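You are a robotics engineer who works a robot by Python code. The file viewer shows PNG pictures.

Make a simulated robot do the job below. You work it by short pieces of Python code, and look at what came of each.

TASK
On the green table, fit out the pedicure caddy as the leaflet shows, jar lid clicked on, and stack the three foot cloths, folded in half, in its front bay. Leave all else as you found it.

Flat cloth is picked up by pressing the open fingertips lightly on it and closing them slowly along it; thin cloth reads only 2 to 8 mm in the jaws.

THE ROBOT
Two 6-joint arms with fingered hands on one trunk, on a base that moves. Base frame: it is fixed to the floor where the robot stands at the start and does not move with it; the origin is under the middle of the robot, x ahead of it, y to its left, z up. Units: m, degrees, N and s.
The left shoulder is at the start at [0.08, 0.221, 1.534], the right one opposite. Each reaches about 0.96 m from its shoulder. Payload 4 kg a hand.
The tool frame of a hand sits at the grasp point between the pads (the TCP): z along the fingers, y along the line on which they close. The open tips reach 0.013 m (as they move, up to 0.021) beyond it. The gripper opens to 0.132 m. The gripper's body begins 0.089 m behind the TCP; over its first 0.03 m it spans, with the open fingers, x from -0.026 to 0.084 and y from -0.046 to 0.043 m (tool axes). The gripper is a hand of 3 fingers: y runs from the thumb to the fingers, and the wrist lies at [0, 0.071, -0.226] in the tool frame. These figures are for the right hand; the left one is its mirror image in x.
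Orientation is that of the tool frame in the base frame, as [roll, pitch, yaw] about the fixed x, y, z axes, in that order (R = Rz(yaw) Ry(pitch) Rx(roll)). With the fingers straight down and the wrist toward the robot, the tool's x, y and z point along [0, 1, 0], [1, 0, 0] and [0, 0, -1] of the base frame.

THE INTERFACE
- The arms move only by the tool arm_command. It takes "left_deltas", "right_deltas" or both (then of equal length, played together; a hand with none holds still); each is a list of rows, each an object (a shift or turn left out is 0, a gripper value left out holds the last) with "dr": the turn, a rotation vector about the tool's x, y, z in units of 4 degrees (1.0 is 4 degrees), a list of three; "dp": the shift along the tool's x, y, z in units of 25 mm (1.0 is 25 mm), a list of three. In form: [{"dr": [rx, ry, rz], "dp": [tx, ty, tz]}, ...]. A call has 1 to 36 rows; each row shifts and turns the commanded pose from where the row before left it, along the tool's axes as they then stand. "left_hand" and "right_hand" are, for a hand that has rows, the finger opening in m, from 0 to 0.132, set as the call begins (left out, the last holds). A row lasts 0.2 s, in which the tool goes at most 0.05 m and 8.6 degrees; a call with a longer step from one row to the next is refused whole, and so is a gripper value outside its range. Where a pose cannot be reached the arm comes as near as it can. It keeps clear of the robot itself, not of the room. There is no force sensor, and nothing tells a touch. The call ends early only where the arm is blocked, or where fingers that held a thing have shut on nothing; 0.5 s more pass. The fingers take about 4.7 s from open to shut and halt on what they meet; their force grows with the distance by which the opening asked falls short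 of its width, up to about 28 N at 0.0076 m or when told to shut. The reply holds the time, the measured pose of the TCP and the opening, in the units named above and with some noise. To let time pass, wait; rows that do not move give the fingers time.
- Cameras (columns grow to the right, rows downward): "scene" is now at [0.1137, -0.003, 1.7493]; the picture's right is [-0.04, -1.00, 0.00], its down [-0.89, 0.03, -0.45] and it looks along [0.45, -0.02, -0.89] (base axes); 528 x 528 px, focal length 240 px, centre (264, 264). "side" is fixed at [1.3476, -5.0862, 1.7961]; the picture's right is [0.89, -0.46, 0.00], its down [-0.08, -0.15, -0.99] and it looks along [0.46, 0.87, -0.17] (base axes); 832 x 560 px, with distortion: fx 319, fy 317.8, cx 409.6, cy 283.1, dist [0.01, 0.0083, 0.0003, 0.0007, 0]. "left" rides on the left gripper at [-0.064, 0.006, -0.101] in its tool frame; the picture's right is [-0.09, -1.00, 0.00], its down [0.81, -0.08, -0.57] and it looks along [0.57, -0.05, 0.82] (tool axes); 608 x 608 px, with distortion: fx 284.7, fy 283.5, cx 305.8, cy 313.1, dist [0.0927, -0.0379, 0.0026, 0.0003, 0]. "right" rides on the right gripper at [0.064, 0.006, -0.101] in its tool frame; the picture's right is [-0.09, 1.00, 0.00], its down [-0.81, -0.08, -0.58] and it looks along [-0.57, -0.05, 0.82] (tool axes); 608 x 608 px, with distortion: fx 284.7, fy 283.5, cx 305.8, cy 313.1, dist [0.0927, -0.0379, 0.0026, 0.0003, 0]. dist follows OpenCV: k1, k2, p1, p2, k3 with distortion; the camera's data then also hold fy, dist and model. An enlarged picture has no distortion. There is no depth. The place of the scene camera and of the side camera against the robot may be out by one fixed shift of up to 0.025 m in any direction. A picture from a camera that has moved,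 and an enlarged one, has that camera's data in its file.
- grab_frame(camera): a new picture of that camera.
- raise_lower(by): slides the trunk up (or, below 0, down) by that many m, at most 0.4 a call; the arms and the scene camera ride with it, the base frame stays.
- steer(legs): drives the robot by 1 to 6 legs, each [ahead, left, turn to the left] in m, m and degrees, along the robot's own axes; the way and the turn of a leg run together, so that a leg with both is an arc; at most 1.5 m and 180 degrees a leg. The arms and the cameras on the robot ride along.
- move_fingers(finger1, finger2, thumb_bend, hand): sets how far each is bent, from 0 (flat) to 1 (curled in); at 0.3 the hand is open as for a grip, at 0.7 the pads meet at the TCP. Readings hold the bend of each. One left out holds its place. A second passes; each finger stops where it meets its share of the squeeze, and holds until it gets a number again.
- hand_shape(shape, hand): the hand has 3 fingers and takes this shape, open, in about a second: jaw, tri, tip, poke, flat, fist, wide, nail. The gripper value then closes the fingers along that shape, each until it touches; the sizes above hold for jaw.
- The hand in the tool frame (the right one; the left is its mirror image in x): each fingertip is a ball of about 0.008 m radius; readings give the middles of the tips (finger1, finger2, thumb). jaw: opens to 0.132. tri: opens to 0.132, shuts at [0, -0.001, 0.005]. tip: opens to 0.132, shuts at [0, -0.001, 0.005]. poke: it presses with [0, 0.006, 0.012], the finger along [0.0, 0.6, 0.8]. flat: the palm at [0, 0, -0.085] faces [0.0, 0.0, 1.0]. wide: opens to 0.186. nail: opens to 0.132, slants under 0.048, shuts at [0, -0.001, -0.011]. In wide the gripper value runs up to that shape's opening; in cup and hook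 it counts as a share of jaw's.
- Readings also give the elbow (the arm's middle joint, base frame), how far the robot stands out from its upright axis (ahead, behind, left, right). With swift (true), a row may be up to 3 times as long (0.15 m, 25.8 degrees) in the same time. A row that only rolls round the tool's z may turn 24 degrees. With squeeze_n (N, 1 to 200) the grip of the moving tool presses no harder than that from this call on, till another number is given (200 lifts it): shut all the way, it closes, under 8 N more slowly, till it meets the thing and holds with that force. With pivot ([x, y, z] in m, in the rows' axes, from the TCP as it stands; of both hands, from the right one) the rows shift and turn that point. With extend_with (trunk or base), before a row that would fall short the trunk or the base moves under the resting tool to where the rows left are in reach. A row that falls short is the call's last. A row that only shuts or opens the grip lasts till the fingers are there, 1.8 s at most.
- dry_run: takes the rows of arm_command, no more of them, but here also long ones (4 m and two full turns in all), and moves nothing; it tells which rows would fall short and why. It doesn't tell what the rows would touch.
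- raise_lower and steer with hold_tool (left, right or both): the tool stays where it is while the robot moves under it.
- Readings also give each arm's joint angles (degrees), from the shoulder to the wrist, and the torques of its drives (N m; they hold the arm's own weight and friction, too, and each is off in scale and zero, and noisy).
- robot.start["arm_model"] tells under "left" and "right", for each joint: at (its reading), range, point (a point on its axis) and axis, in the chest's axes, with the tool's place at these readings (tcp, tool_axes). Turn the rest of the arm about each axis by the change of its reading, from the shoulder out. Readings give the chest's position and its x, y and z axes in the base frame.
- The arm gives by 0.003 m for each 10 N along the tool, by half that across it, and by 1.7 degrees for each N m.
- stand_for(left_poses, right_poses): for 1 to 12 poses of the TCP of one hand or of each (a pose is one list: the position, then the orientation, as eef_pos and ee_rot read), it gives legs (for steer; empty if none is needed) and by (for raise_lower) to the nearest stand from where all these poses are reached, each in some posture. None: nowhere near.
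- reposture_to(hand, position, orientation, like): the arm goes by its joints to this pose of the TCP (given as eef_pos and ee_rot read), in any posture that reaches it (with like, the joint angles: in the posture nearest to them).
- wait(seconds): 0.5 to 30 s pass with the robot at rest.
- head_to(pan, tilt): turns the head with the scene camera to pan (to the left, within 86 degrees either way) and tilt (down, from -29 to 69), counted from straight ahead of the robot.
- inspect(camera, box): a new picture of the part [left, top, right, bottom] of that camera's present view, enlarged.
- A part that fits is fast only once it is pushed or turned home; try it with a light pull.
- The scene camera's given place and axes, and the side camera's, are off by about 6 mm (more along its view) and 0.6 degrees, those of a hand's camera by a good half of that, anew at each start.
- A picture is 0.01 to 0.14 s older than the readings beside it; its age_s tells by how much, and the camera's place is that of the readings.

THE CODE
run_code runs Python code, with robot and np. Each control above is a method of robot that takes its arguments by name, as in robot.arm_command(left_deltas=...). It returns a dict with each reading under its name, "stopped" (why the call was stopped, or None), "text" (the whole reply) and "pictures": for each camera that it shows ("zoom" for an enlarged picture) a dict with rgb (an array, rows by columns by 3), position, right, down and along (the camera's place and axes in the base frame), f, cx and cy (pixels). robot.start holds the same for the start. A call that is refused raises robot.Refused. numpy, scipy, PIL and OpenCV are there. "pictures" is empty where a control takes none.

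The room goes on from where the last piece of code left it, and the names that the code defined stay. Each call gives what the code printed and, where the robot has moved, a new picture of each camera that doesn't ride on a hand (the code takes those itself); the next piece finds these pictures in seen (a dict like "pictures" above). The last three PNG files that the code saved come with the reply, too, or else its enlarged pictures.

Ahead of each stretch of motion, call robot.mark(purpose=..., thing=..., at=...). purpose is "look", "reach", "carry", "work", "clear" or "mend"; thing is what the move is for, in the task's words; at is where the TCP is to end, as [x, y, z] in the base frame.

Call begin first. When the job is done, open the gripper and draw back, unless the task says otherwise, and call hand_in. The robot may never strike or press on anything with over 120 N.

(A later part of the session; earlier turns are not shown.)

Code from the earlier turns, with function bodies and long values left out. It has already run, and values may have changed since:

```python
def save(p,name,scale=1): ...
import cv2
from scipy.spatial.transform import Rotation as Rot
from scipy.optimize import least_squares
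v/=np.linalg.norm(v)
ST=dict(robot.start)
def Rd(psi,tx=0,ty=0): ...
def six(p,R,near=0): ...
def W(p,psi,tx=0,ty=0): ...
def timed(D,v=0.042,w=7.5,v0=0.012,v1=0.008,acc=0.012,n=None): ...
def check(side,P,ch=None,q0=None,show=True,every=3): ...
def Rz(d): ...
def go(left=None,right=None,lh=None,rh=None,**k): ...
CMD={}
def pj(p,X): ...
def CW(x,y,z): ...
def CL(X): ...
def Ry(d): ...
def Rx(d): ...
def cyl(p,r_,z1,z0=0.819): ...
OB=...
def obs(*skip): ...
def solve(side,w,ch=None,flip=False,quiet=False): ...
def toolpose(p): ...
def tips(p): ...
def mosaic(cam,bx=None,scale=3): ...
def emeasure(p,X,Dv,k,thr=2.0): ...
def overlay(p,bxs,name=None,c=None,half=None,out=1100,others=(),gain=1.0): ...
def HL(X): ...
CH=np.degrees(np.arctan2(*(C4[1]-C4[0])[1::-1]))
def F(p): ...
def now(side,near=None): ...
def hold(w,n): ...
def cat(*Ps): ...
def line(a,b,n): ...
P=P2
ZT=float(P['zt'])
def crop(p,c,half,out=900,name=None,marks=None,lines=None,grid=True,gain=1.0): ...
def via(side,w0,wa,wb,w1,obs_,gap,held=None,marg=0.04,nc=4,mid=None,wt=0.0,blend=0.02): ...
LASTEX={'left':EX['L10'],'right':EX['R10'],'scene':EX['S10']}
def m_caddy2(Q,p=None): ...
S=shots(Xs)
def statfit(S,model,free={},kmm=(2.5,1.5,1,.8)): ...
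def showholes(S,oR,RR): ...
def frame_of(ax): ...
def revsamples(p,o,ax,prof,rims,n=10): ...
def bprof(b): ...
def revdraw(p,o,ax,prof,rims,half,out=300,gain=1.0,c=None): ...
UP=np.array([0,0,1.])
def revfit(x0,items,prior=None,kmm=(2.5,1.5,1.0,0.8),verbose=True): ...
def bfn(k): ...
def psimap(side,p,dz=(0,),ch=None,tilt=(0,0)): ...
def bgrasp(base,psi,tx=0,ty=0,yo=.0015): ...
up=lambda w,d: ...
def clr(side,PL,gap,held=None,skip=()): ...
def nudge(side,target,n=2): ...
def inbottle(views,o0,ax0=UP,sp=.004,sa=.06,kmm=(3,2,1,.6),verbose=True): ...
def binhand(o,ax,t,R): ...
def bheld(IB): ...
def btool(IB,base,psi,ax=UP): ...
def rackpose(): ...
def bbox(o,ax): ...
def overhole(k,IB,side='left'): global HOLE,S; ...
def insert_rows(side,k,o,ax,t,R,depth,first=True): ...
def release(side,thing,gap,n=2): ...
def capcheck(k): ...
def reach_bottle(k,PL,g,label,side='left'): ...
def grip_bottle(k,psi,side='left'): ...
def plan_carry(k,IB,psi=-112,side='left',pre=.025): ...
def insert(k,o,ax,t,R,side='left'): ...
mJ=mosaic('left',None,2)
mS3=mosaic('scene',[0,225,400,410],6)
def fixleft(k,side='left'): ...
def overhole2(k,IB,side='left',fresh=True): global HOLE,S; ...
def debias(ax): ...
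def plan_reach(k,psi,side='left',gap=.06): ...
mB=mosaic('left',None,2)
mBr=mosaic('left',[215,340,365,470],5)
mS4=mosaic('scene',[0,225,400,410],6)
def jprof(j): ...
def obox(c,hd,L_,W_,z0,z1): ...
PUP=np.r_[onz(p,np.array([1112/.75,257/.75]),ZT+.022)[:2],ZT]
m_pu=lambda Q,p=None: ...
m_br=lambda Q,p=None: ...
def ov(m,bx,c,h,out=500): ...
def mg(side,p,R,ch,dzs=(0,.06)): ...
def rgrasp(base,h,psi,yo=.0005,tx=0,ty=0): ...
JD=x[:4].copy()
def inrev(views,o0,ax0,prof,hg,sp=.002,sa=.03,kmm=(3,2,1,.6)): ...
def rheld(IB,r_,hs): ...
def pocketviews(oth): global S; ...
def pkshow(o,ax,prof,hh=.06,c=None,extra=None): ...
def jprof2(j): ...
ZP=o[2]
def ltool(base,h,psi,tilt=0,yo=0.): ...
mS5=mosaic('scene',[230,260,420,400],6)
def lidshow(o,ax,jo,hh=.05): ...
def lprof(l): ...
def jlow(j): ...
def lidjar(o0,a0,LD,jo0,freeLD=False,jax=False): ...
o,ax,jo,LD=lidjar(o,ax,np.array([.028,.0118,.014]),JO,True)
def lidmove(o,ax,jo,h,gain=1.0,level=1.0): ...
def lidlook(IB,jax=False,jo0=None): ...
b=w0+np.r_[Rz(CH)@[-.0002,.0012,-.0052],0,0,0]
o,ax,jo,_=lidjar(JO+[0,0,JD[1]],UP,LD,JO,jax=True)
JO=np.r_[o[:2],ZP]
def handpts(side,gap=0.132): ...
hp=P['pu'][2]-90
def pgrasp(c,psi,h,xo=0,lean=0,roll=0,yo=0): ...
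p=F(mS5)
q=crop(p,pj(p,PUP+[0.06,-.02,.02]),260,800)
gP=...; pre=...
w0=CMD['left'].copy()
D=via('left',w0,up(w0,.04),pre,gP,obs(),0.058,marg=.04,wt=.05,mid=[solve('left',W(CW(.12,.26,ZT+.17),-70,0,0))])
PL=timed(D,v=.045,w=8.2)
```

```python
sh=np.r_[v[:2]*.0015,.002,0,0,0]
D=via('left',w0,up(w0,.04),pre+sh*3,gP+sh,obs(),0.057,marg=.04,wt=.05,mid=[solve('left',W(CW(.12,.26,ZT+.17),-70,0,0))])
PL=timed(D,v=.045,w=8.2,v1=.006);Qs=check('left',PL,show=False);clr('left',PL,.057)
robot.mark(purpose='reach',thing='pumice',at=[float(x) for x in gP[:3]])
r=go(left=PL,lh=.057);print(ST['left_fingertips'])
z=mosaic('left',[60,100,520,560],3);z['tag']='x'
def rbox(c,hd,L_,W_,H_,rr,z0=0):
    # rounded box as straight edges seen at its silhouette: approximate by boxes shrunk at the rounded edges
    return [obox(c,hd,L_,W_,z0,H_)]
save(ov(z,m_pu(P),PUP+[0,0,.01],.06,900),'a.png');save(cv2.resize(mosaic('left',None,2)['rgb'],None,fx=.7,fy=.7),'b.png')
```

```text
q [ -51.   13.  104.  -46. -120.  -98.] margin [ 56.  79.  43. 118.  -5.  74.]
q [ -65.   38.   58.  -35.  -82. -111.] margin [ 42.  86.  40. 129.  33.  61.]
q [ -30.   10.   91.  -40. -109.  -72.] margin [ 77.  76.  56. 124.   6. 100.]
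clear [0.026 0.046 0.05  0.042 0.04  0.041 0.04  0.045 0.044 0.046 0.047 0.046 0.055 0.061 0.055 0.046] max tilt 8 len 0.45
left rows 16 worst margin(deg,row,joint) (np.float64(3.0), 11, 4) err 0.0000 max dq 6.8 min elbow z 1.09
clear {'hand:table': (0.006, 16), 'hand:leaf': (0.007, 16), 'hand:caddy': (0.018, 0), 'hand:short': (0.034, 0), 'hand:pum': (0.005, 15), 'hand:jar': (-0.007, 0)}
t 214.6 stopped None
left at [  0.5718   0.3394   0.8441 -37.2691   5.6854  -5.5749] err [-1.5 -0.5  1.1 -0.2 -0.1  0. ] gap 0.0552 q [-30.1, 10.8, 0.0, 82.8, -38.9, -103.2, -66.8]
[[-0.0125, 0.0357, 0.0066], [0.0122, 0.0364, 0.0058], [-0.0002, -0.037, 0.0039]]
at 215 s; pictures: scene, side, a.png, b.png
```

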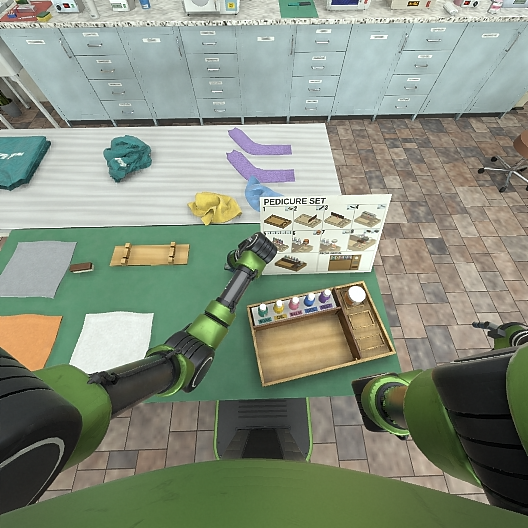

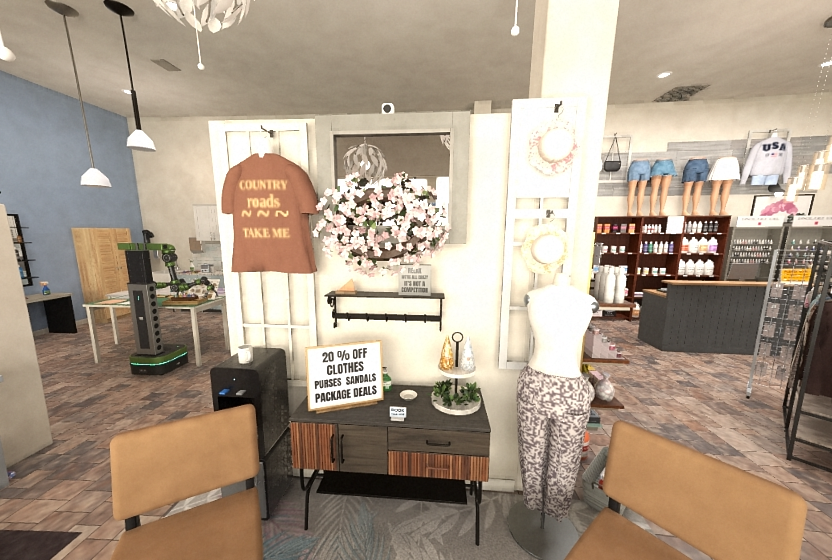

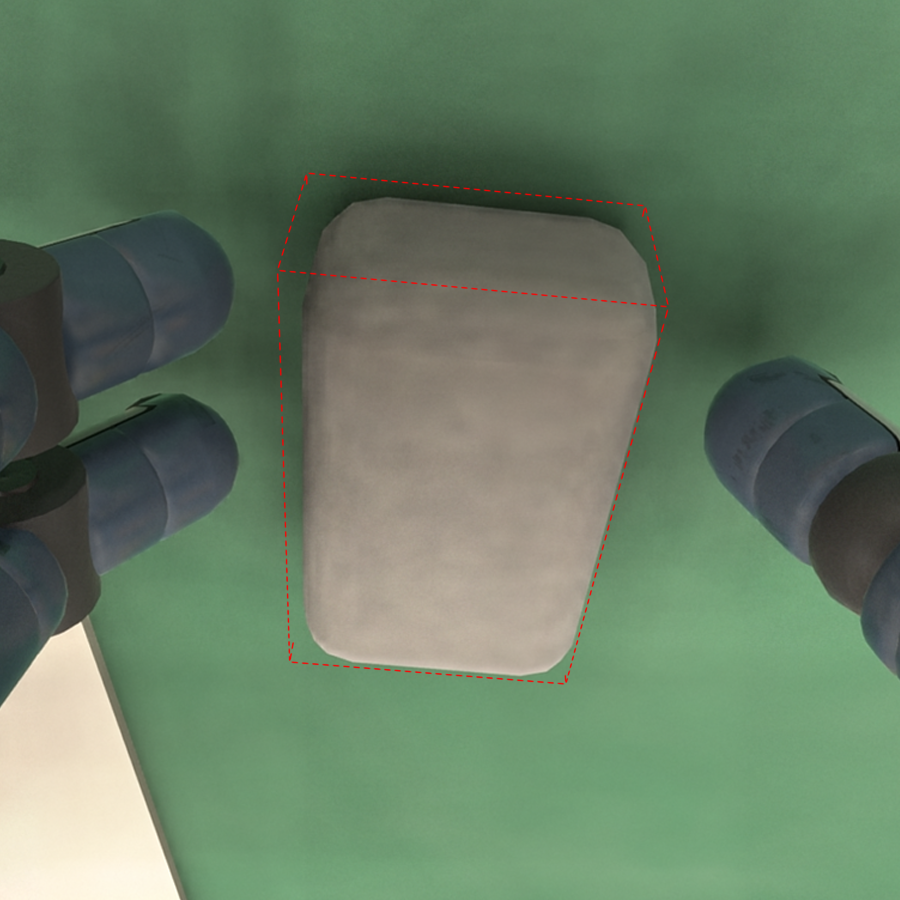

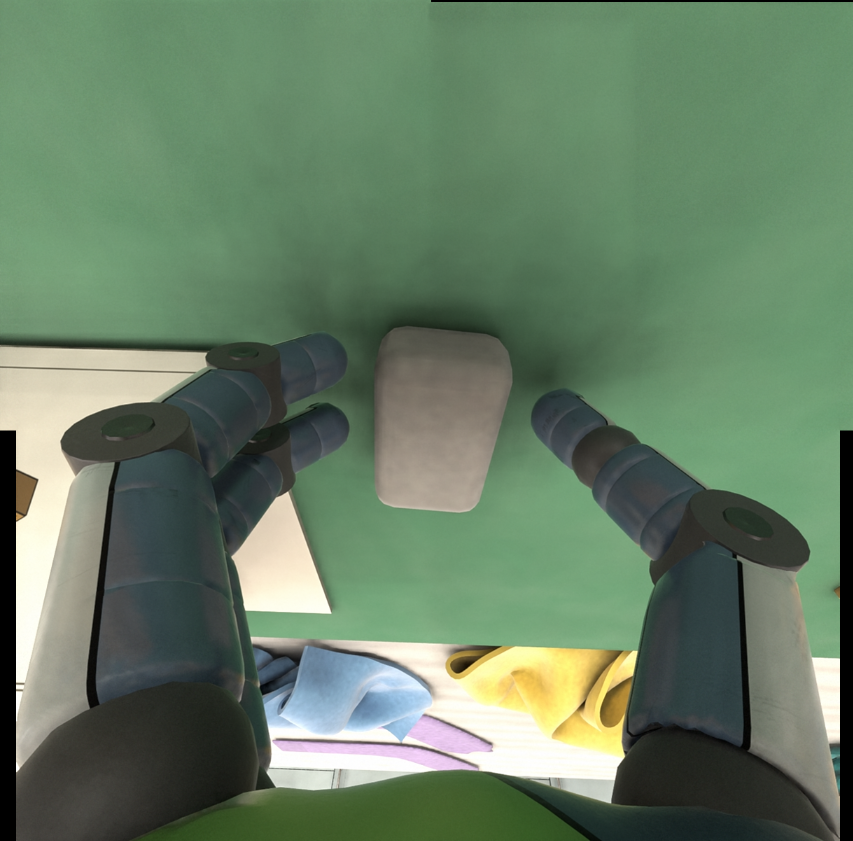

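```python
import itertools
from scipy.spatial import ConvexHull
def rb_edges(p,c,R_,half,rr):
    sg=np.array(list(itertools.product((-1,1),repeat=3)));V_=c+(sg*(np.array(half)-rr))@R_.T;hull=ConvexHull(pj(p,V_)).vertices
    return [(a,b) for a,b in zip(hull,np.roll(hull,-1)) if np.abs(sg[a]-sg[b]).sum()==2]
def rb_samples(p,c,R_,half,rr,E):
    sg=np.array(list(itertools.product((-1,1),repeat=3)));V_=c+(sg*(np.array(half)-rr))@R_.T;X=[];D=[]
    for a,b in E:
        d=V_[b]-V_[a];L_=np.linalg.norm(d);d=d/L_;n=np.cross(d,V_[a]-p['position']);n/=np.linalg.norm(n)
        if n@(V_[a]-c)<0:n=-n
        for s in np.linspace(.1,.9,8 if np.abs((sg[a]-sg[b])[2])==0 else 3): X.append(V_[a]+d*L_*s+n*rr);D.append(d)
    return np.array(X),np.array(D)
def silfit(x0,items,prior,kmm=(2.5,1.5,1.0,0.7)):
    """items: (view, fn(x)->(c,R,half,rr))"""
    x=np.array(x0,float);vs=[]
    for m,fn in items:
        if 'lg' not in m:m['lg']=(np.log(m['rgb'].astype(np.float32)+25)*100)
        vs.append(F(m))
    for km in kmm:
        M=[]
        for p,(m,fn) in zip(vs,items):
            E=rb_edges(p,*fn(x));X,D=rb_samples(p,*fn(x),E);dep=np.median((X-p['position'])@p['along']);k_=max(2.0,min(25,km*1e-3*p['f']/dep))
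            mm,n,ok,w=emeasure(p,X,D,k_);sig=np.hypot(0.35,0.00025*p['f']/dep);M.append((E,ok,mm[ok],n[ok],w[ok]/sig,dep/p['f']*1e3))
        def res(x,parts=False):
            out=[((pj(p,rb_samples(p,*fn(x),E)[0][ok])-mm)*n).sum(1)*(sc if parts else w) for p,(m,fn),(E,ok,mm,n,w,sc) in zip(vs,items,M)]
            if parts:return out
            e=np.concatenate(out);c=max(1.0,km*.8);e=np.sign(e)*c*np.sqrt(np.log1p((e/c)**2))*.5
            return np.r_[e,(x-x0)/prior]
        s=least_squares(res,x,x_scale='jac',max_nfev=12);x=s.x
    print([(len(e),round(float(np.median(np.abs(e))),2)) for e in res(x,True) if len(e)])
    return x
def sildraw(m,c,R_,half,rr,hh=.06,out=620,boxes=None):
    p=F(m);q=crop(p,pj(p,c),hh*p['f']/((c-p['position'])@p['along']),out);q['st']={};q.pop('tips',None)
    im=q['rgb'].copy() if boxes is None else overlay(q,boxes,others=[(c,np.array(half),R_)])
    X,Dd=rb_samples(q,c,R_,half,rr,rb_edges(q,c,R_,half,rr))
    for a,b in zip(pj(q,X-Dd*.001),pj(q,X+Dd*.001)): cv2.line(im,tuple((a*16).astype(int).tolist()),tuple((b*16).astype(int).tolist()),(0,0,255),2 if out>700 else 1,cv2.LINE_AA,4)
    return im
fn=lambda x:(np.r_[x[:2],ZT+x[5]/2],Rz(x[2]),x[3:6]/2,x[6])
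x=silfit(np.r_[P['pu'][:3],.066,.040,.022,.005],[(m,fn) for m in(z,mS3,mS5,mJ)],np.r_[.003,.003,2,.002,.002,.002,.002])
print(x.round(4));PU=x.copy()
save(np.hstack([sildraw(m,*fn(x),.05) for m in(z,mS5,mJ)]),'a.png')
```

```text
[(38, 0.09), (38, 0.16), (38, 0.06), (37, 0.2)]
[ 0.582   0.3506 52.7189  0.0654  0.0393  0.023   0.0049]
at 215 s; pictures: a.png
```

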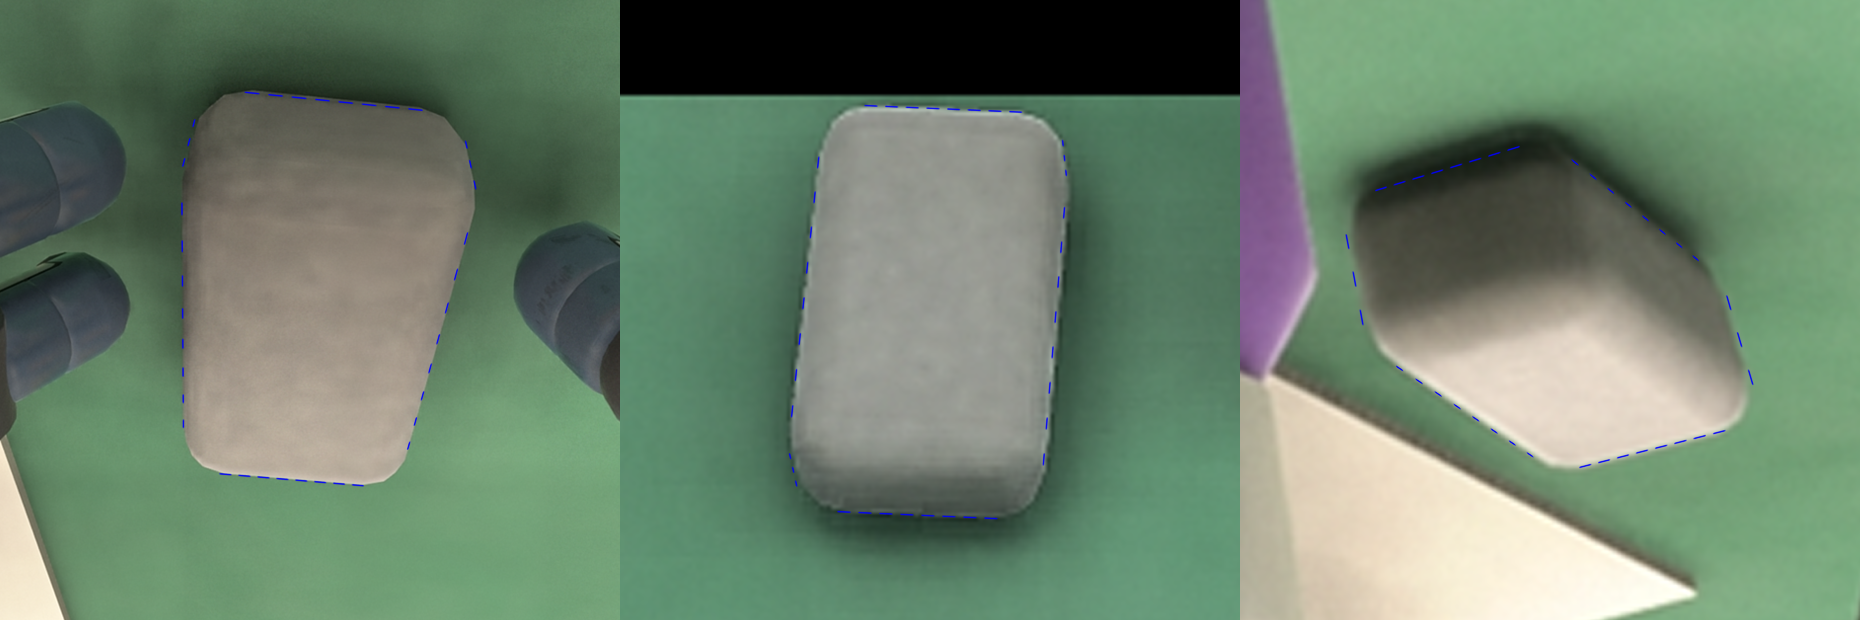

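```python
gP=pgrasp(PU,PU[2]-90,.0152,-.012,8,-1.6,yo=0);PL=nudge('left',gP,2);PL=cat(PL,hold(PL[-1],3))
r=go(left=PL,lh=0.0,squeeze_n=10);print(ST['left_fingertips'])
z=mosaic('left',[100,100,520,540],3);z['tag']='x';print('tip z',(tips(z)[:,2]-ZT).round(4))
def inbox(views,c0,R0,half,rr,sp=.002,sa=.04,kmm=(2.5,1.5,1,.7)):
    f=lambda x:(c0+x[:3],R0@Rot.from_rotvec(x[3:]).as_matrix(),half,rr)
    x=silfit(np.zeros(6),[(m,f) for m in views],np.r_[[sp]*3,[sa]*3],kmm);return f(x)[:2]
PH=PU[3:6]/2
c,Rb=inbox([z],np.r_[PU[:2],ZT+PH[2]],Rz(PU[2]),PH,PU[6]);t,R=toolpose(z)
print('moved',((c-np.r_[PU[:2],ZT+PH[2]])*1e3).round(1),Rot.from_matrix(Rz(PU[2]).T@Rb).as_rotvec(degrees=True).round(1))
save(sildraw(z,c,Rb,PH,PU[6],.05,700),'a.png')
INB=(R.T@(c-t),R.T@Rb);OB.pop('pum')
def boxtool(INB,c,Rb,near): R=Rb@INB[1].T;return six(c-R@INB[0],R,near)
def boxheld(INB,half): return np.array([np.r_[INB[0]+INB[1]@(np.array(s)*(half-.004)),.004] for s in itertools.product((-1,0,1),(-1,1),(-1,1))])
PK2=CW(P['pk2'][0],P['pk2'][1]-.0005,ZP+PH[2])
w0=CMD['left'].copy();g=boxtool(INB,PK2+[0,0,.014],Rz(CH),-112);print(g.round(3));hd_=boxheld(INB,PH)
wa=w0-np.r_[R[:,2]*.04-v*.004,0,0,0]
D=via('left',w0,wa,up(g,.045),g,obs(),0.04,held=hd_,marg=.04,wt=.03,mid=[solve('left',W(CW(.12,.26,ZT+.17),-70,0,0))])
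PL=timed(D,v=.04,w=8.2);Qs=check('left',PL,every=2);clr('left',PL,.04,hd_)
```

```text
t 216.2 stopped None
left at [  0.5737   0.3414   0.8418 -37.1967   5.4525  -5.8846] err [-1.4 -0.1  0.6 -0.  -0.   0.2] gap 0.0351 q [-29.7, 11.1, 0.0, 82.1, -38.5, -102.6, -66.7]
[[-0.0118, 0.0248, 0.005], [0.0118, 0.0246, 0.006], [-0.0001, -0.0269, 0.0043]]
tip z [0.0134 0.0156 0.0144]
[(38, 0.05)]
moved [-0.6  0.5  0. ] [ 0.1 -0.4 -0.1]
[   0.788   -0.04     0.89  -111.773   -4.241   -6.383]
q [ -51.   13.  104.  -46. -120.  -98.] margin [ 56.  79.  43. 118.  -5.  74.]
q [ -29.   11.   89.  -39. -107.  -71.] margin [ 78.  77.  58. 125.   8. 101.]
q [-73.  29.  71. -37. -89. -96.] margin [ 34.  95.  65. 127.  26.  76.]
clear [0.028 0.043 0.04  0.044 0.044 0.048 0.042 0.04  0.04  0.04  0.04  0.043 0.042 0.047 0.056 0.045] max tilt 8 len 0.52
0 [  0.575   0.342   0.841 -37.196   5.502  -6.111] [ -30.   12.   81.  -38. -102.  -66.] elbow [0.3  0.12 1.09] 
2 [  0.564   0.334   0.885 -38.691   5.011  -5.22 ] [ -30.   10.   90.  -40. -108.  -73.] elbow [0.29 0.12 1.09] 
4 [  0.578   0.282   0.925 -53.483   2.085  -1.489] [ -37.   10.   97.  -43. -112.  -87.] elbow [0.3  0.1  1.08] 
6 [  0.632   0.235   0.957 -66.001   0.984  -2.116] [ -44.   14.   97.  -43. -112.  -94.] elbow [0.33 0.1  1.09] 
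8 [  0.678   0.178   0.985 -77.034   0.053  -1.916] [ -52.   19.   95.  -43. -112.  -99.] elbow [0.36 0.08 1.11] 
10 [  0.713   0.11    1.    -87.488  -0.875  -1.748] [ -60.   23.   91.  -42. -111. -101.] elbow [0.38 0.06 1.12] 
12 [  0.741   0.036   0.997 -97.38   -2.297  -2.828] [ -67.   26.   87.  -40. -107. -100.] elbow [0.4  0.03 1.13] 
14 [   0.769   -0.03     0.97  -107.257   -3.936   -4.84 ] [-73.  28.  79. -38. -98. -98.] elbow [0.4  0.01 1.13] 
16 [   0.788   -0.04     0.919 -111.771   -4.241   -6.382] [-73.  29.  69. -37. -87. -94.] elbow [0.41 0.01 1.14] 
18 [   0.788   -0.04     0.89  -111.773   -4.241   -6.383] [-73.  29.  64. -38. -83. -91.] elbow [0.41 0.01 1.14] 
left rows 18 worst margin(deg,row,joint) (np.float64(3.0), 4, 4) err 0.0000 max dq 8.1 min elbow z 1.08
clear {'hand:table': (0.005, 0), 'hand:leaf': (0.012, 0), 'hand:caddy': (0.003, 18), 'hand:short': (0.024, 18), 'hand:jar': (0.006, 18), 'held:table': (-0.0, 0), 'held:caddy': (-0.002, 18), 'held:short': (0.026, 18), 'held:jar': (0.027, 17)}
at 216 s; pictures: scene, side, a.png
```

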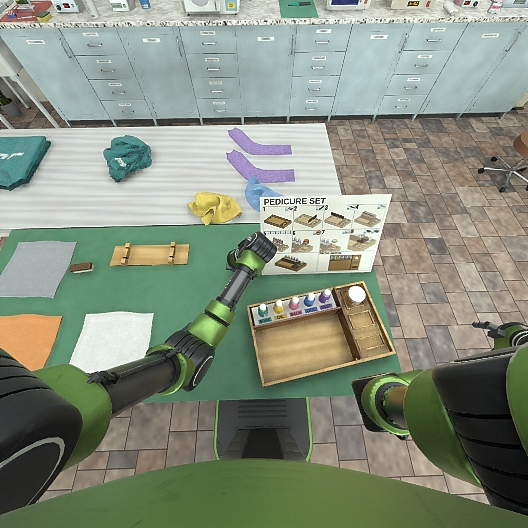

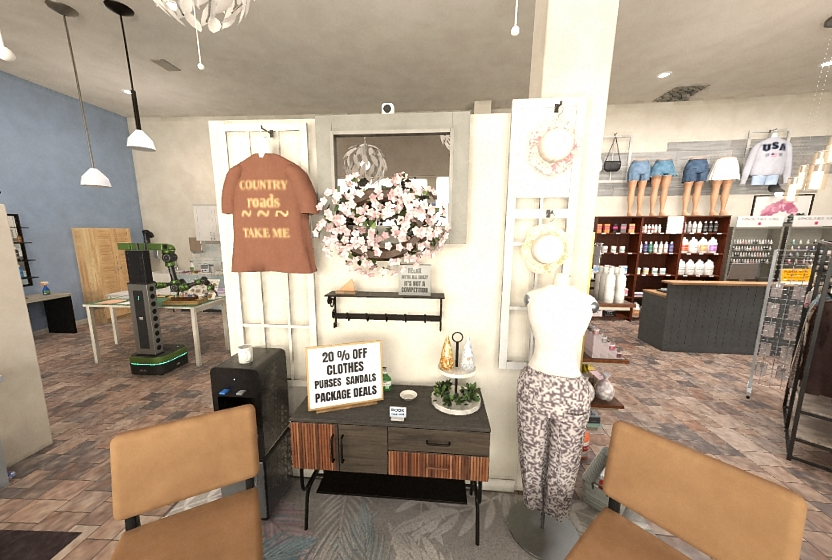

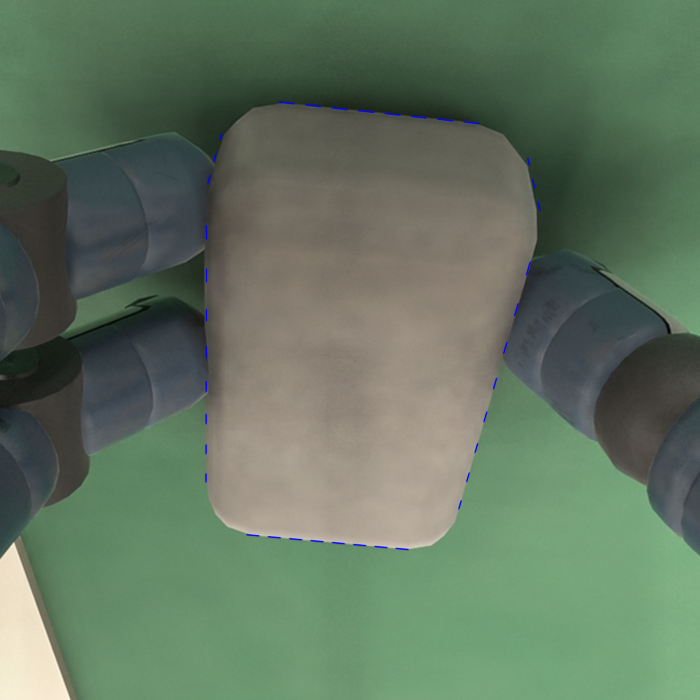

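```python
robot.mark(purpose='carry',thing='pumice',at=[float(x) for x in g[:3]-[0,0,.014]])
r=go(left=PL)
jarbox=lambda:(JO+[0,0,.025],np.array([.028,.028,.025]),Rz(CH))
def boxlook(INB,half,rr,tgt,others=(),cams=('left','right'),Rt=None):
    w=now('left');t=w[:3];R=Rd(*w[3:]);c0=t+R@INB[0];R0=R@INB[1]
    pocketviews([jarbox(),(c0,half+.002,R0)]+list(others))
    c,Rb=inbox([S[c_] for c_ in cams],c0+LASTEX['left'][3:]*[1,1,0],R0,half,rr,sp=.003,sa=.08,kmm=(3,2,1.5,1,.7))
    Rt=Rz(CH) if Rt is None else Rt
    print('centre - goal (caddy, mm)',((c-tgt)@Rz(CH)*1e3).round(1),'rot',Rot.from_matrix(Rt.T@Rb).as_rotvec(degrees=True).round(1))
    save(np.hstack([sildraw(S[c_],c,Rb,half,rr,.06,620,m_caddy2(P)) for c_ in('left','right','scene')]),'a.png')
    t,R=toolpose(S['left']);return c,Rb,(R.T@(c-t),R.T@Rb),six(t,R,CMD['left'][3])
c,Rb,INB,wn=boxlook(INB,PH,PU[6],PK2)
```

```text
t 220.4 stopped None
left at [   0.7854   -0.0416    0.8904 -111.7996   -4.2072   -6.5035] err [-2.2 -1.7  0.8 -0.   0.  -0.1] gap 0.0354 q [-73.6, 28.1, 0.0, 65.3, -38.0, -83.7, -91.0]
n/median mm per view: [(451, 0.19), (314, 0.23), (132, 0.11)]
  ex_L50 [-0.1216  0.003  -0.1627  0.922  -1.0655 -0.5704] +- [0.0876 0.0649 0.0382 0.1663 0.2777 0.1367]
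  ex_R50 [ 0.0458 -0.1454  0.087   1.1607 -1.417   0.3022] +- [0.06   0.0548 0.0686 0.5711 0.2758 0.5052]
  ex_S50 [ 0.0155  0.0266 -0.044   0.6463  0.1763 -0.9052] +- [0.0888 0.08   0.0661 1.1216 1.2507 0.879 ]
[(38, 0.14), (33, 0.32)]
centre - goal (caddy, mm) [ 0.1 -3.5 15.3] rot [-0.2  2.  -0.1]
at 220 s; pictures: scene, side, a.png
```

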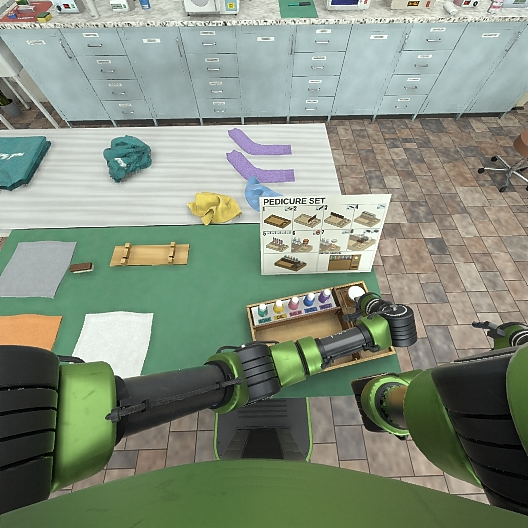

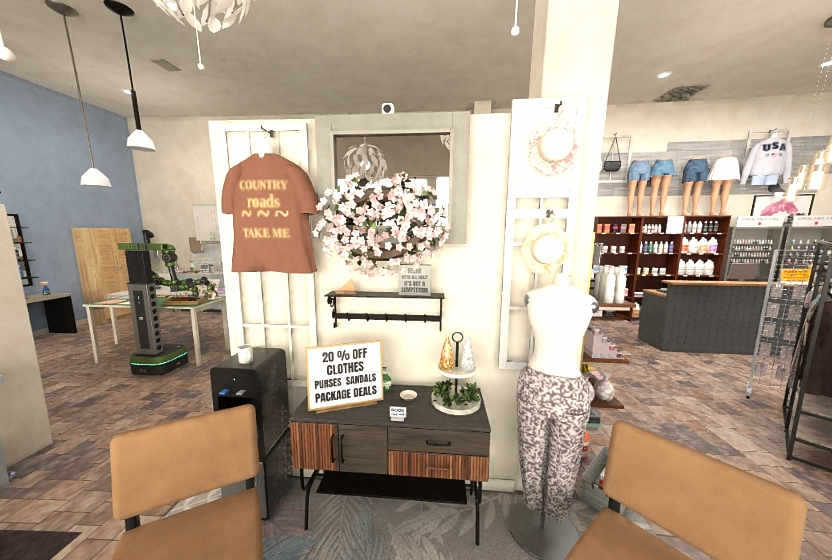

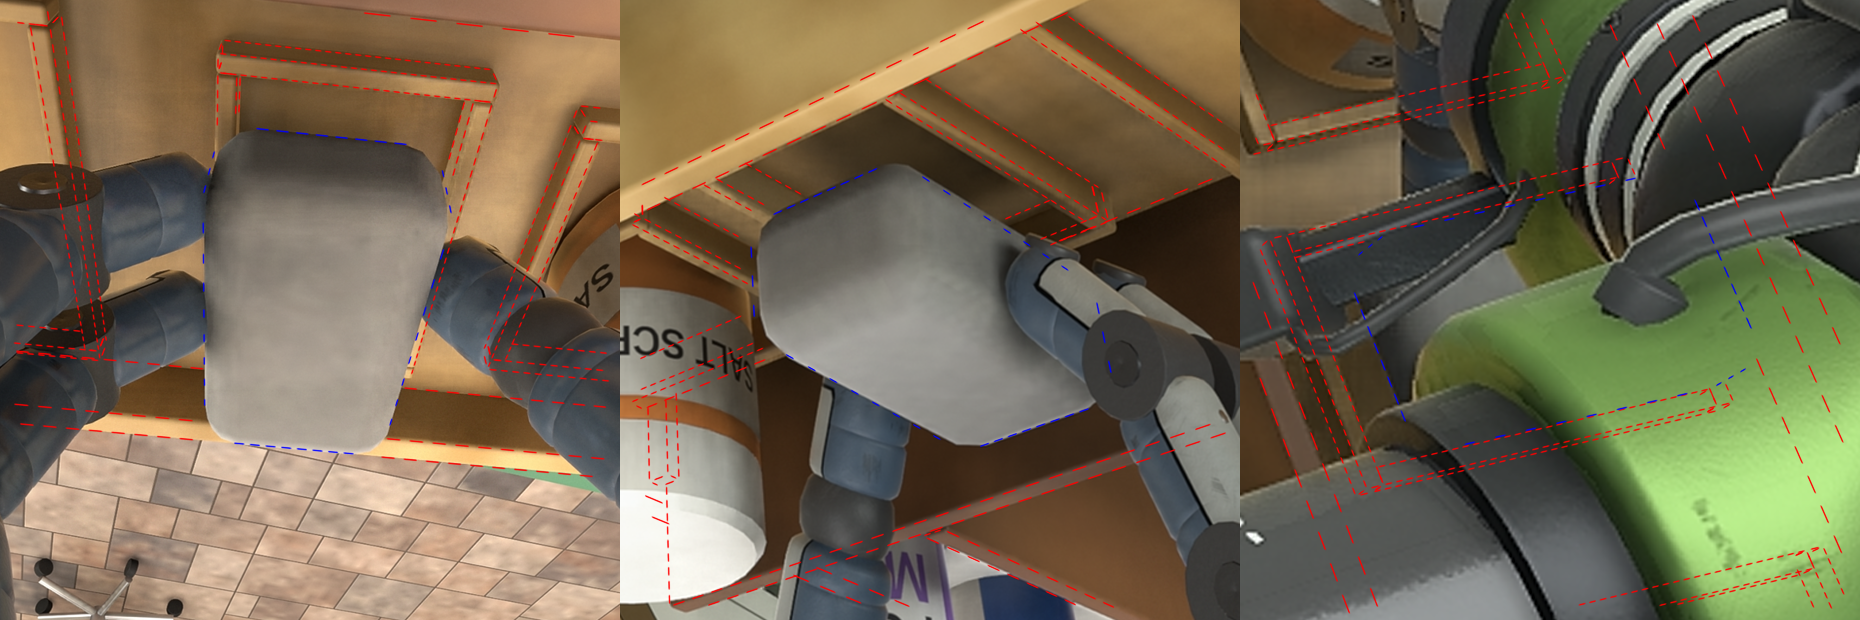

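```python
w0=CMD['left'].copy();dl=(c-PK2)@Rz(CH)
a=w0+np.r_[Rz(CH)@[-dl[0],-dl[1]*.85,-(dl[2]-.011)],0,0,0];b=up(a,-.0085)
r=go(left=cat(line(w0,a,2),line(a,b,2)))
c,Rb,INB,wn=boxlook(INB,PH,PU[6],PK2)
```

```text
t 221.7 stopped None
left at [   0.7863   -0.0383    0.878  -111.701    -4.2328   -6.6038] err [-2.3 -1.2  1.1  0.1  0.  -0.2] gap 0.0354 q [-73.3, 28.3, 0.0, 62.9, -38.2, -81.7, -89.8]
n/median mm per view: [(454, 0.19), (296, 0.21), (141, 0.18)]
  ex_L51 [-0.1756  0.0129 -0.1983  1.0264 -0.8312 -0.7943] +- [0.0878 0.0617 0.045  0.1518 0.268  0.1458]
  ex_R51 [-0.0074 -0.1881  0.0865  1.1655 -1.3824  0.7708] +- [0.0642 0.0563 0.0772 0.6241 0.2886 0.5338]
  ex_S51 [ 0.0125  0.0303 -0.0592  0.612   0.2897 -0.831 ] +- [0.089  0.0803 0.0666 1.1288 1.251  0.8556]
[(38, 0.11), (31, 0.12)]
centre - goal (caddy, mm) [-0.3 -0.1  2.8] rot [-0.4  1.7  0.2]
at 222 s; pictures: scene, side, a.png
```

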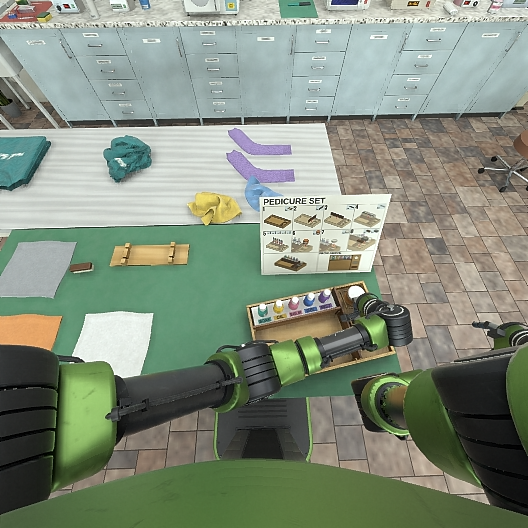

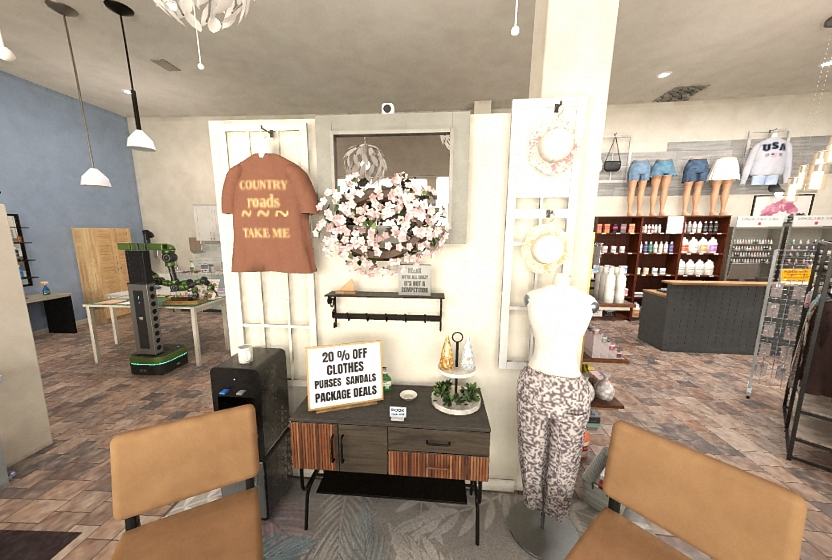

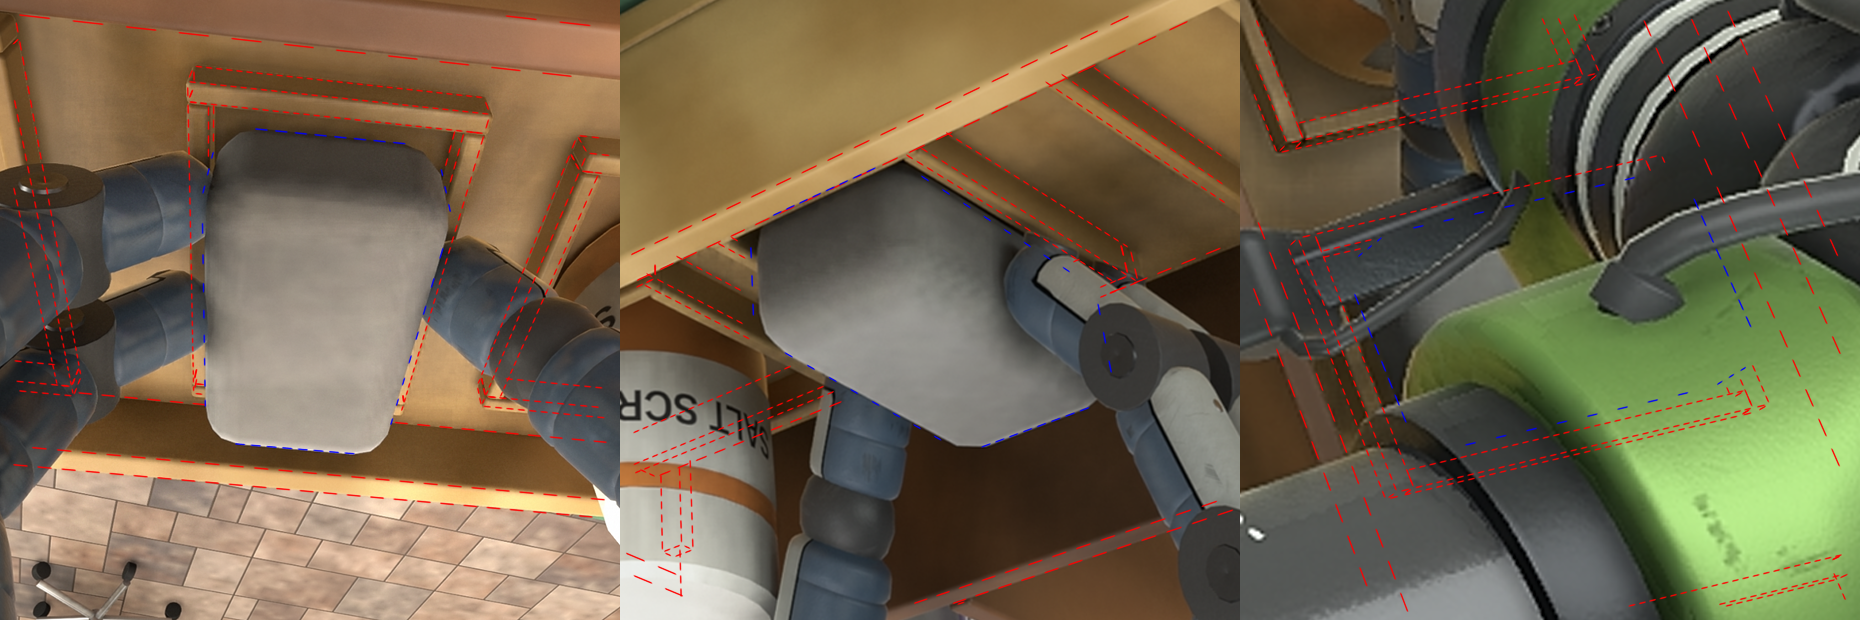

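```python
w0=CMD['left'].copy();robot.mark(purpose='clear',thing='pumice',at=[float(x) for x in w0[:3]])
r=go(left=line(w0,w0+np.r_[Rz(CH)@[0,-.0007,0],0,0,0],2),lh=.045)
pocketviews([jarbox(),(PK2,PH+.002,Rz(CH))])
c,Rb=inbox([S['left']],PK2,Rz(CH),PH,PU[6],sp=.002,sa=.05)
print('centre - goal (caddy, mm)',((c-PK2)@Rz(CH)*1e3).round(1),'rot',Rot.from_matrix(Rz(CH).T@Rb).as_rotvec(degrees=True).round(1))
save(np.hstack([sildraw(S[c_],c,Rb,PH,PU[6],.06,700,m_caddy2(P)) for c_ in('left','right')]),'a.png')
PUO=(c,PH.copy(),Rb);OB['pum']=PUO
fnb=lambda x:(np.r_[x[:2],ZT+(x[5]+x[7])/2],Rz(x[2]),np.r_[x[3:5]/2,(x[5]-x[7])/2],x[6])
x=silfit(np.r_[P['br'][:3],.076,.027,.0255,.003,.012],[(m,fnb) for m in(mBr,mS3,mS4,mB)],np.r_[.002,.002,1,.001,.002,.002,.001,.002],kmm=(1.5,1,.7));print(x.round(4));BR=x.copy()
save(np.hstack([sildraw(m,*fnb(x),.05,700) for m in(mBr,mS4)]),'b.png')
```

```text
t 222.8 stopped None
left at [   0.7859   -0.0387    0.878  -111.6875   -4.0464   -6.678 ] err [-2.5 -0.9  1.1  0.1  0.2 -0.3] gap 0.0444 q [-73.4, 28.3, 0.0, 62.9, -38.3, -81.8, -89.7]
n/median mm per view: [(453, 0.22), (296, 0.22), (141, 0.19)]
  ex_L52 [-0.1588 -0.0196 -0.1972  0.9522 -1.0294 -0.8736] +- [0.0918 0.0645 0.0469 0.1588 0.2811 0.149 ]
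  ex_R52 [ 0.0103 -0.0914  0.0652  0.9923 -1.3192  0.2616] +- [0.0608 0.0523 0.0767 0.6119 0.3027 0.5181]
  ex_S52 [ 0.0109  0.0297 -0.0616  0.6537  0.2226 -0.8575] +- [0.0889 0.0801 0.0668 1.1275 1.25   0.8612]
[(38, 0.06)]
centre - goal (caddy, mm) [-0.8 -0.7  0.2] rot [-0.4  0.6 -0.3]
[(38, 0.04), (33, 0.13), (32, 0.15), (38, 0.11)]
[  0.0696   0.7102 -25.3438   0.0756   0.0269   0.0249   0.0019   0.0122]
at 223 s; pictures: scene, side, a.png, b.png
```

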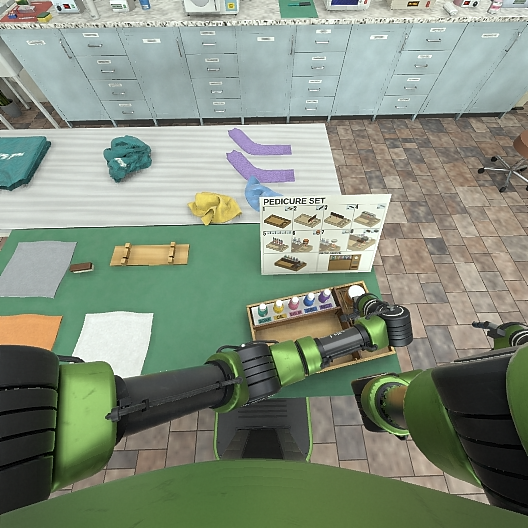

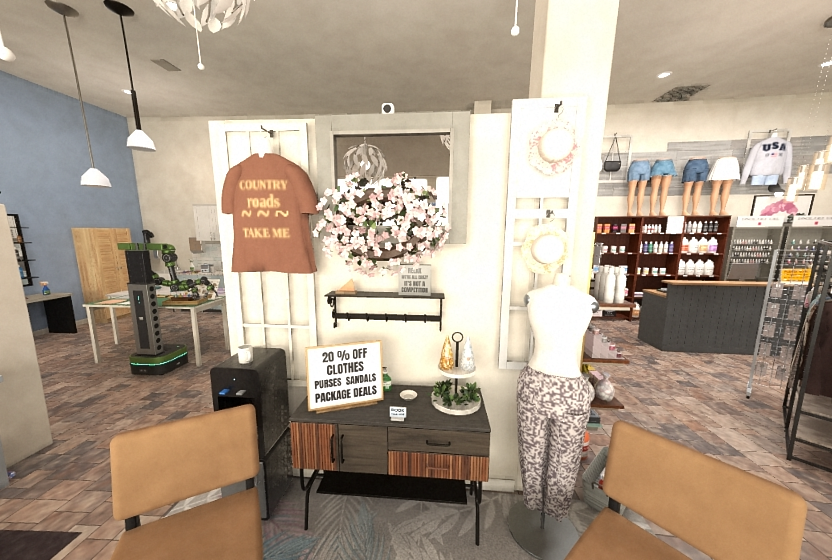

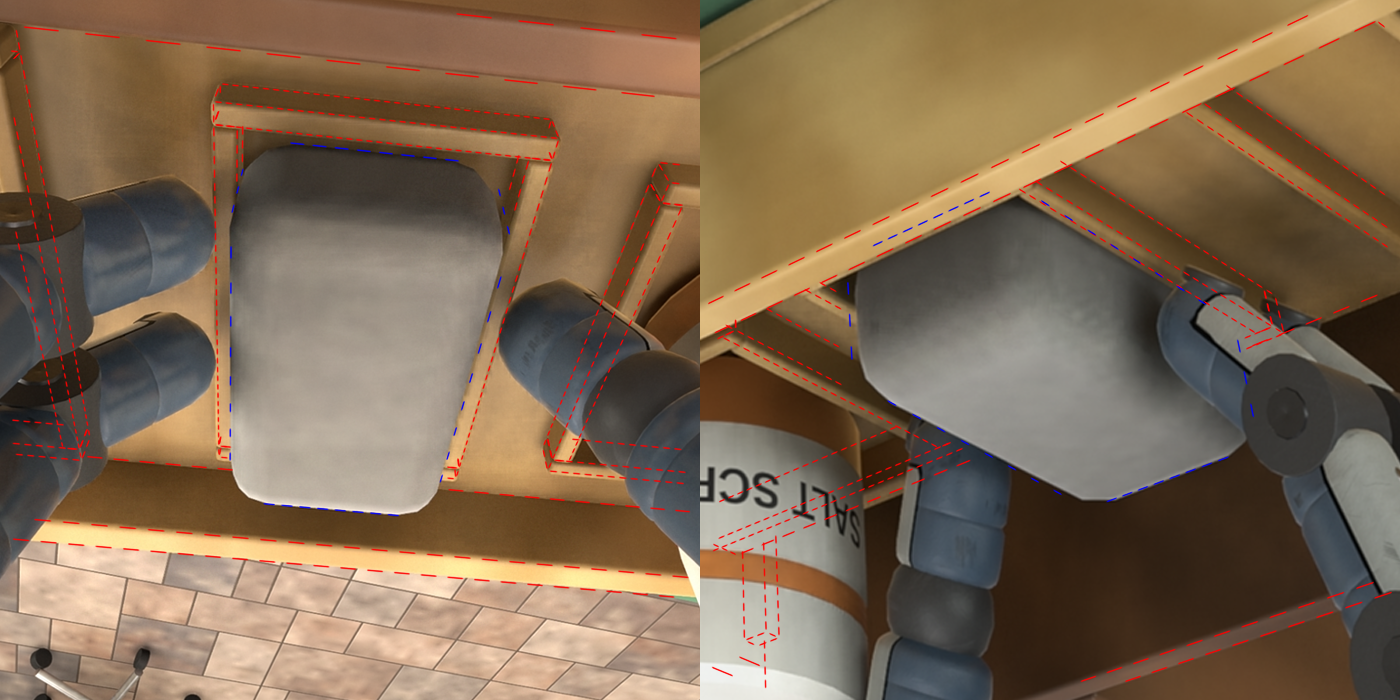

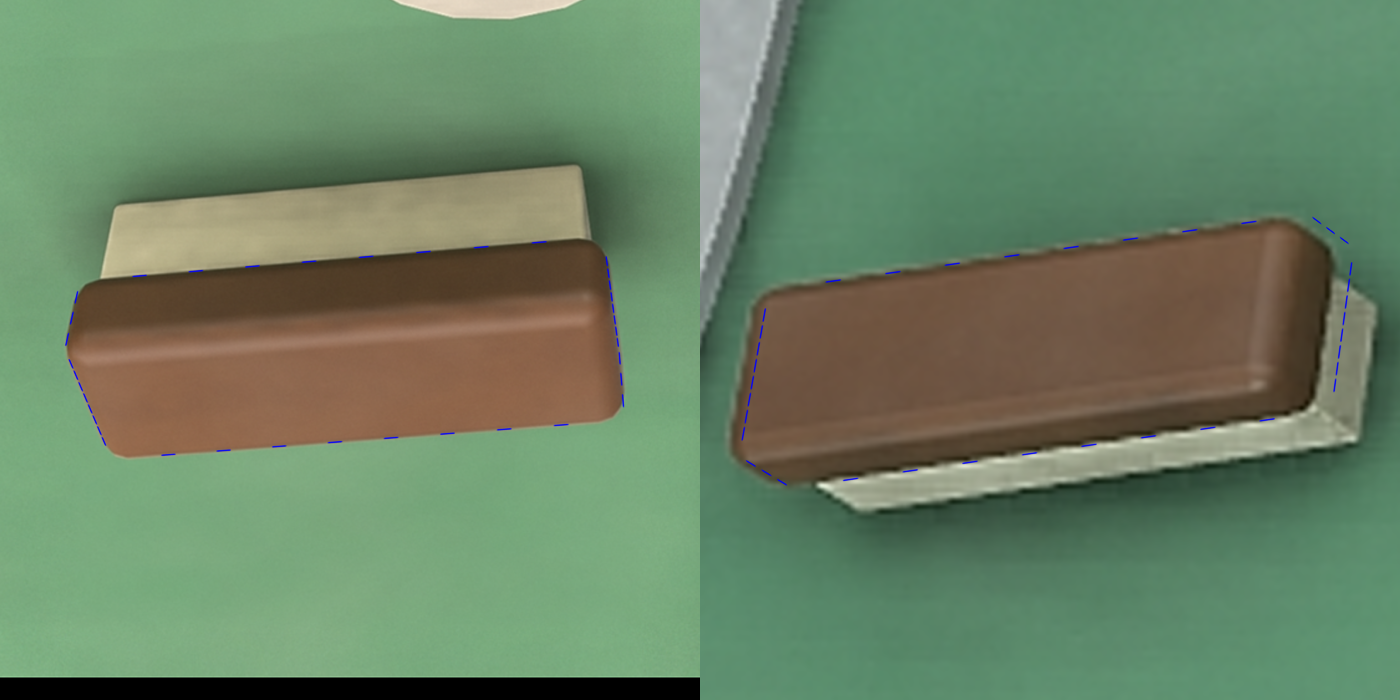

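```python
gB=pgrasp(BR,BR[2]+270,.0185,0,0,-1.6);solve('left',gB)
w0=CMD['left'].copy();print(gB)
D=via('left',w0,up(w0,.06),up(gB,.04),gB,obs(),0.05,marg=.045,wt=.03,nc=6)
PL=timed(D,v=.045,w=8.4,acc=.014);Qs=check('left',PL,every=3);clr('left',PL,.05)
```

```text
q [ 49.  44.  29.  33. -47. 122.] margin [ 58.  80.   5. 131.  68.  50.]
[  0.0697   0.7103   0.8455 244.6562  -1.446    0.6849]
q [-73.  29.  72. -37. -89. -96.] margin [ 34.  95.  66. 127.  26.  76.]
q [ 49.  40.  44.  29. -57. 129.] margin [ 58.  84.  19. 135.  58.  43.]
clear [0.023 0.06  0.088 0.05  0.045 0.046 0.05  0.057 0.102 0.108 0.092 0.076 0.067 0.062 0.058 0.052] max tilt 36 len 1.37
0 [   0.788   -0.038    0.877 -111.773   -4.241   -6.383] [-73.  29.  61. -38. -81. -90.] elbow [0.41 0.01 1.14] 
3 [   0.789   -0.004    0.953 -105.783   -3.328   -6.591] [-70.  29.  74. -38. -93. -96.] elbow [0.41 0.02 1.14] 
6 [  0.801   0.105   1.028 -88.347  -0.185 -10.659] [ -60.   32.   81.  -41. -103.  -95.] elbow [0.43 0.05 1.15] 
9 [  0.804   0.213   1.106 -72.14    4.086 -17.09 ] [ -50.   37.   86.  -44. -108.  -92.] elbow [0.45 0.1  1.17] 
12 [  0.785   0.335   1.152 -51.518  10.426 -23.605] [ -39.   40.   88.  -43. -112.  -83.] elbow [0.46 0.15 1.18] 
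15 [  0.745   0.445   1.129 -26.705  17.329 -26.823] [ -28.   40.   84.  -37. -112.  -64.] elbow [0.44 0.2  1.18] 
18 [  0.694   0.523   1.08   -1.065  23.6   -26.204] [ -19.   38.   78.  -28. -112.  -42.] elbow [0.41 0.23 1.18] 
21 [  0.639   0.573   1.036  24.977  28.509 -22.053] [ -11.   37.   73.  -18. -112.  -21.] elbow [0.38 0.25 1.17] 
24 [  0.582   0.607   1.001  50.972  30.781 -14.942] [  -4.   37.   69.   -8. -112.   -1.] elbow [0.36 0.27 1.17] 
27 [ 0.521  0.629  0.974 76.525 29.575 -6.531] [   2.   37.   65.    3. -111.   19.] elbow [0.33 0.28 1.17] 
30 [  0.458   0.647   0.955 101.61   25.37    1.099] [   9.   37.   62.   12. -109.   38.] elbow [0.31 0.3  1.17] 
33 [  0.392   0.663   0.942 126.395  19.256   6.563] [  16.   37.   59.   20. -104.   55.] elbow [0.28 0.31 1.17] 
36 [  0.326   0.678   0.934 151.005  12.347   9.348] [ 24.  38.  57.  27. -98.  72.] elbow [0.24 0.32 1.18] 
39 [  0.26    0.691   0.928 175.578   5.866   9.617] [ 31.  38.  55.  30. -90.  87.] elbow [0.21 0.33 1.18] 
42 [  0.192   0.703   0.922 200.194   0.901   7.753] [ 38.  39.  52.  31. -80. 102.] elbow [0.18 0.33 1.18] 
45 [  0.124   0.71    0.908 224.81   -1.636   4.174] [ 44.  40.  48.  30. -68. 117.] elbow [0.15 0.33 1.19] 
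48 [  0.07    0.71    0.878 244.401  -1.461   0.73 ] [ 48.  40.  42.  29. -55. 128.] elbow [0.13 0.33 1.19] 
50 [  0.07    0.71    0.846 244.656  -1.446   0.685] [ 49.  44.  29.  33. -47. 122.] elbow [0.12 0.35 1.21] 
left rows 50 worst margin(deg,row,joint) (np.float64(2.9), 14, 4) err 0.0000 max dq 7.1 min elbow z 1.14
clear {'hand:table': (0.01, 50), 'hand:caddy': (-0.01, 0), 'hand:short': (0.022, 0), 'hand:brush': (0.011, 49), 'hand:jar': (-0.005, 0), 'hand:pum': (0.002, 0)}
at 223 s; pictures: none, as the robot has not moved
```

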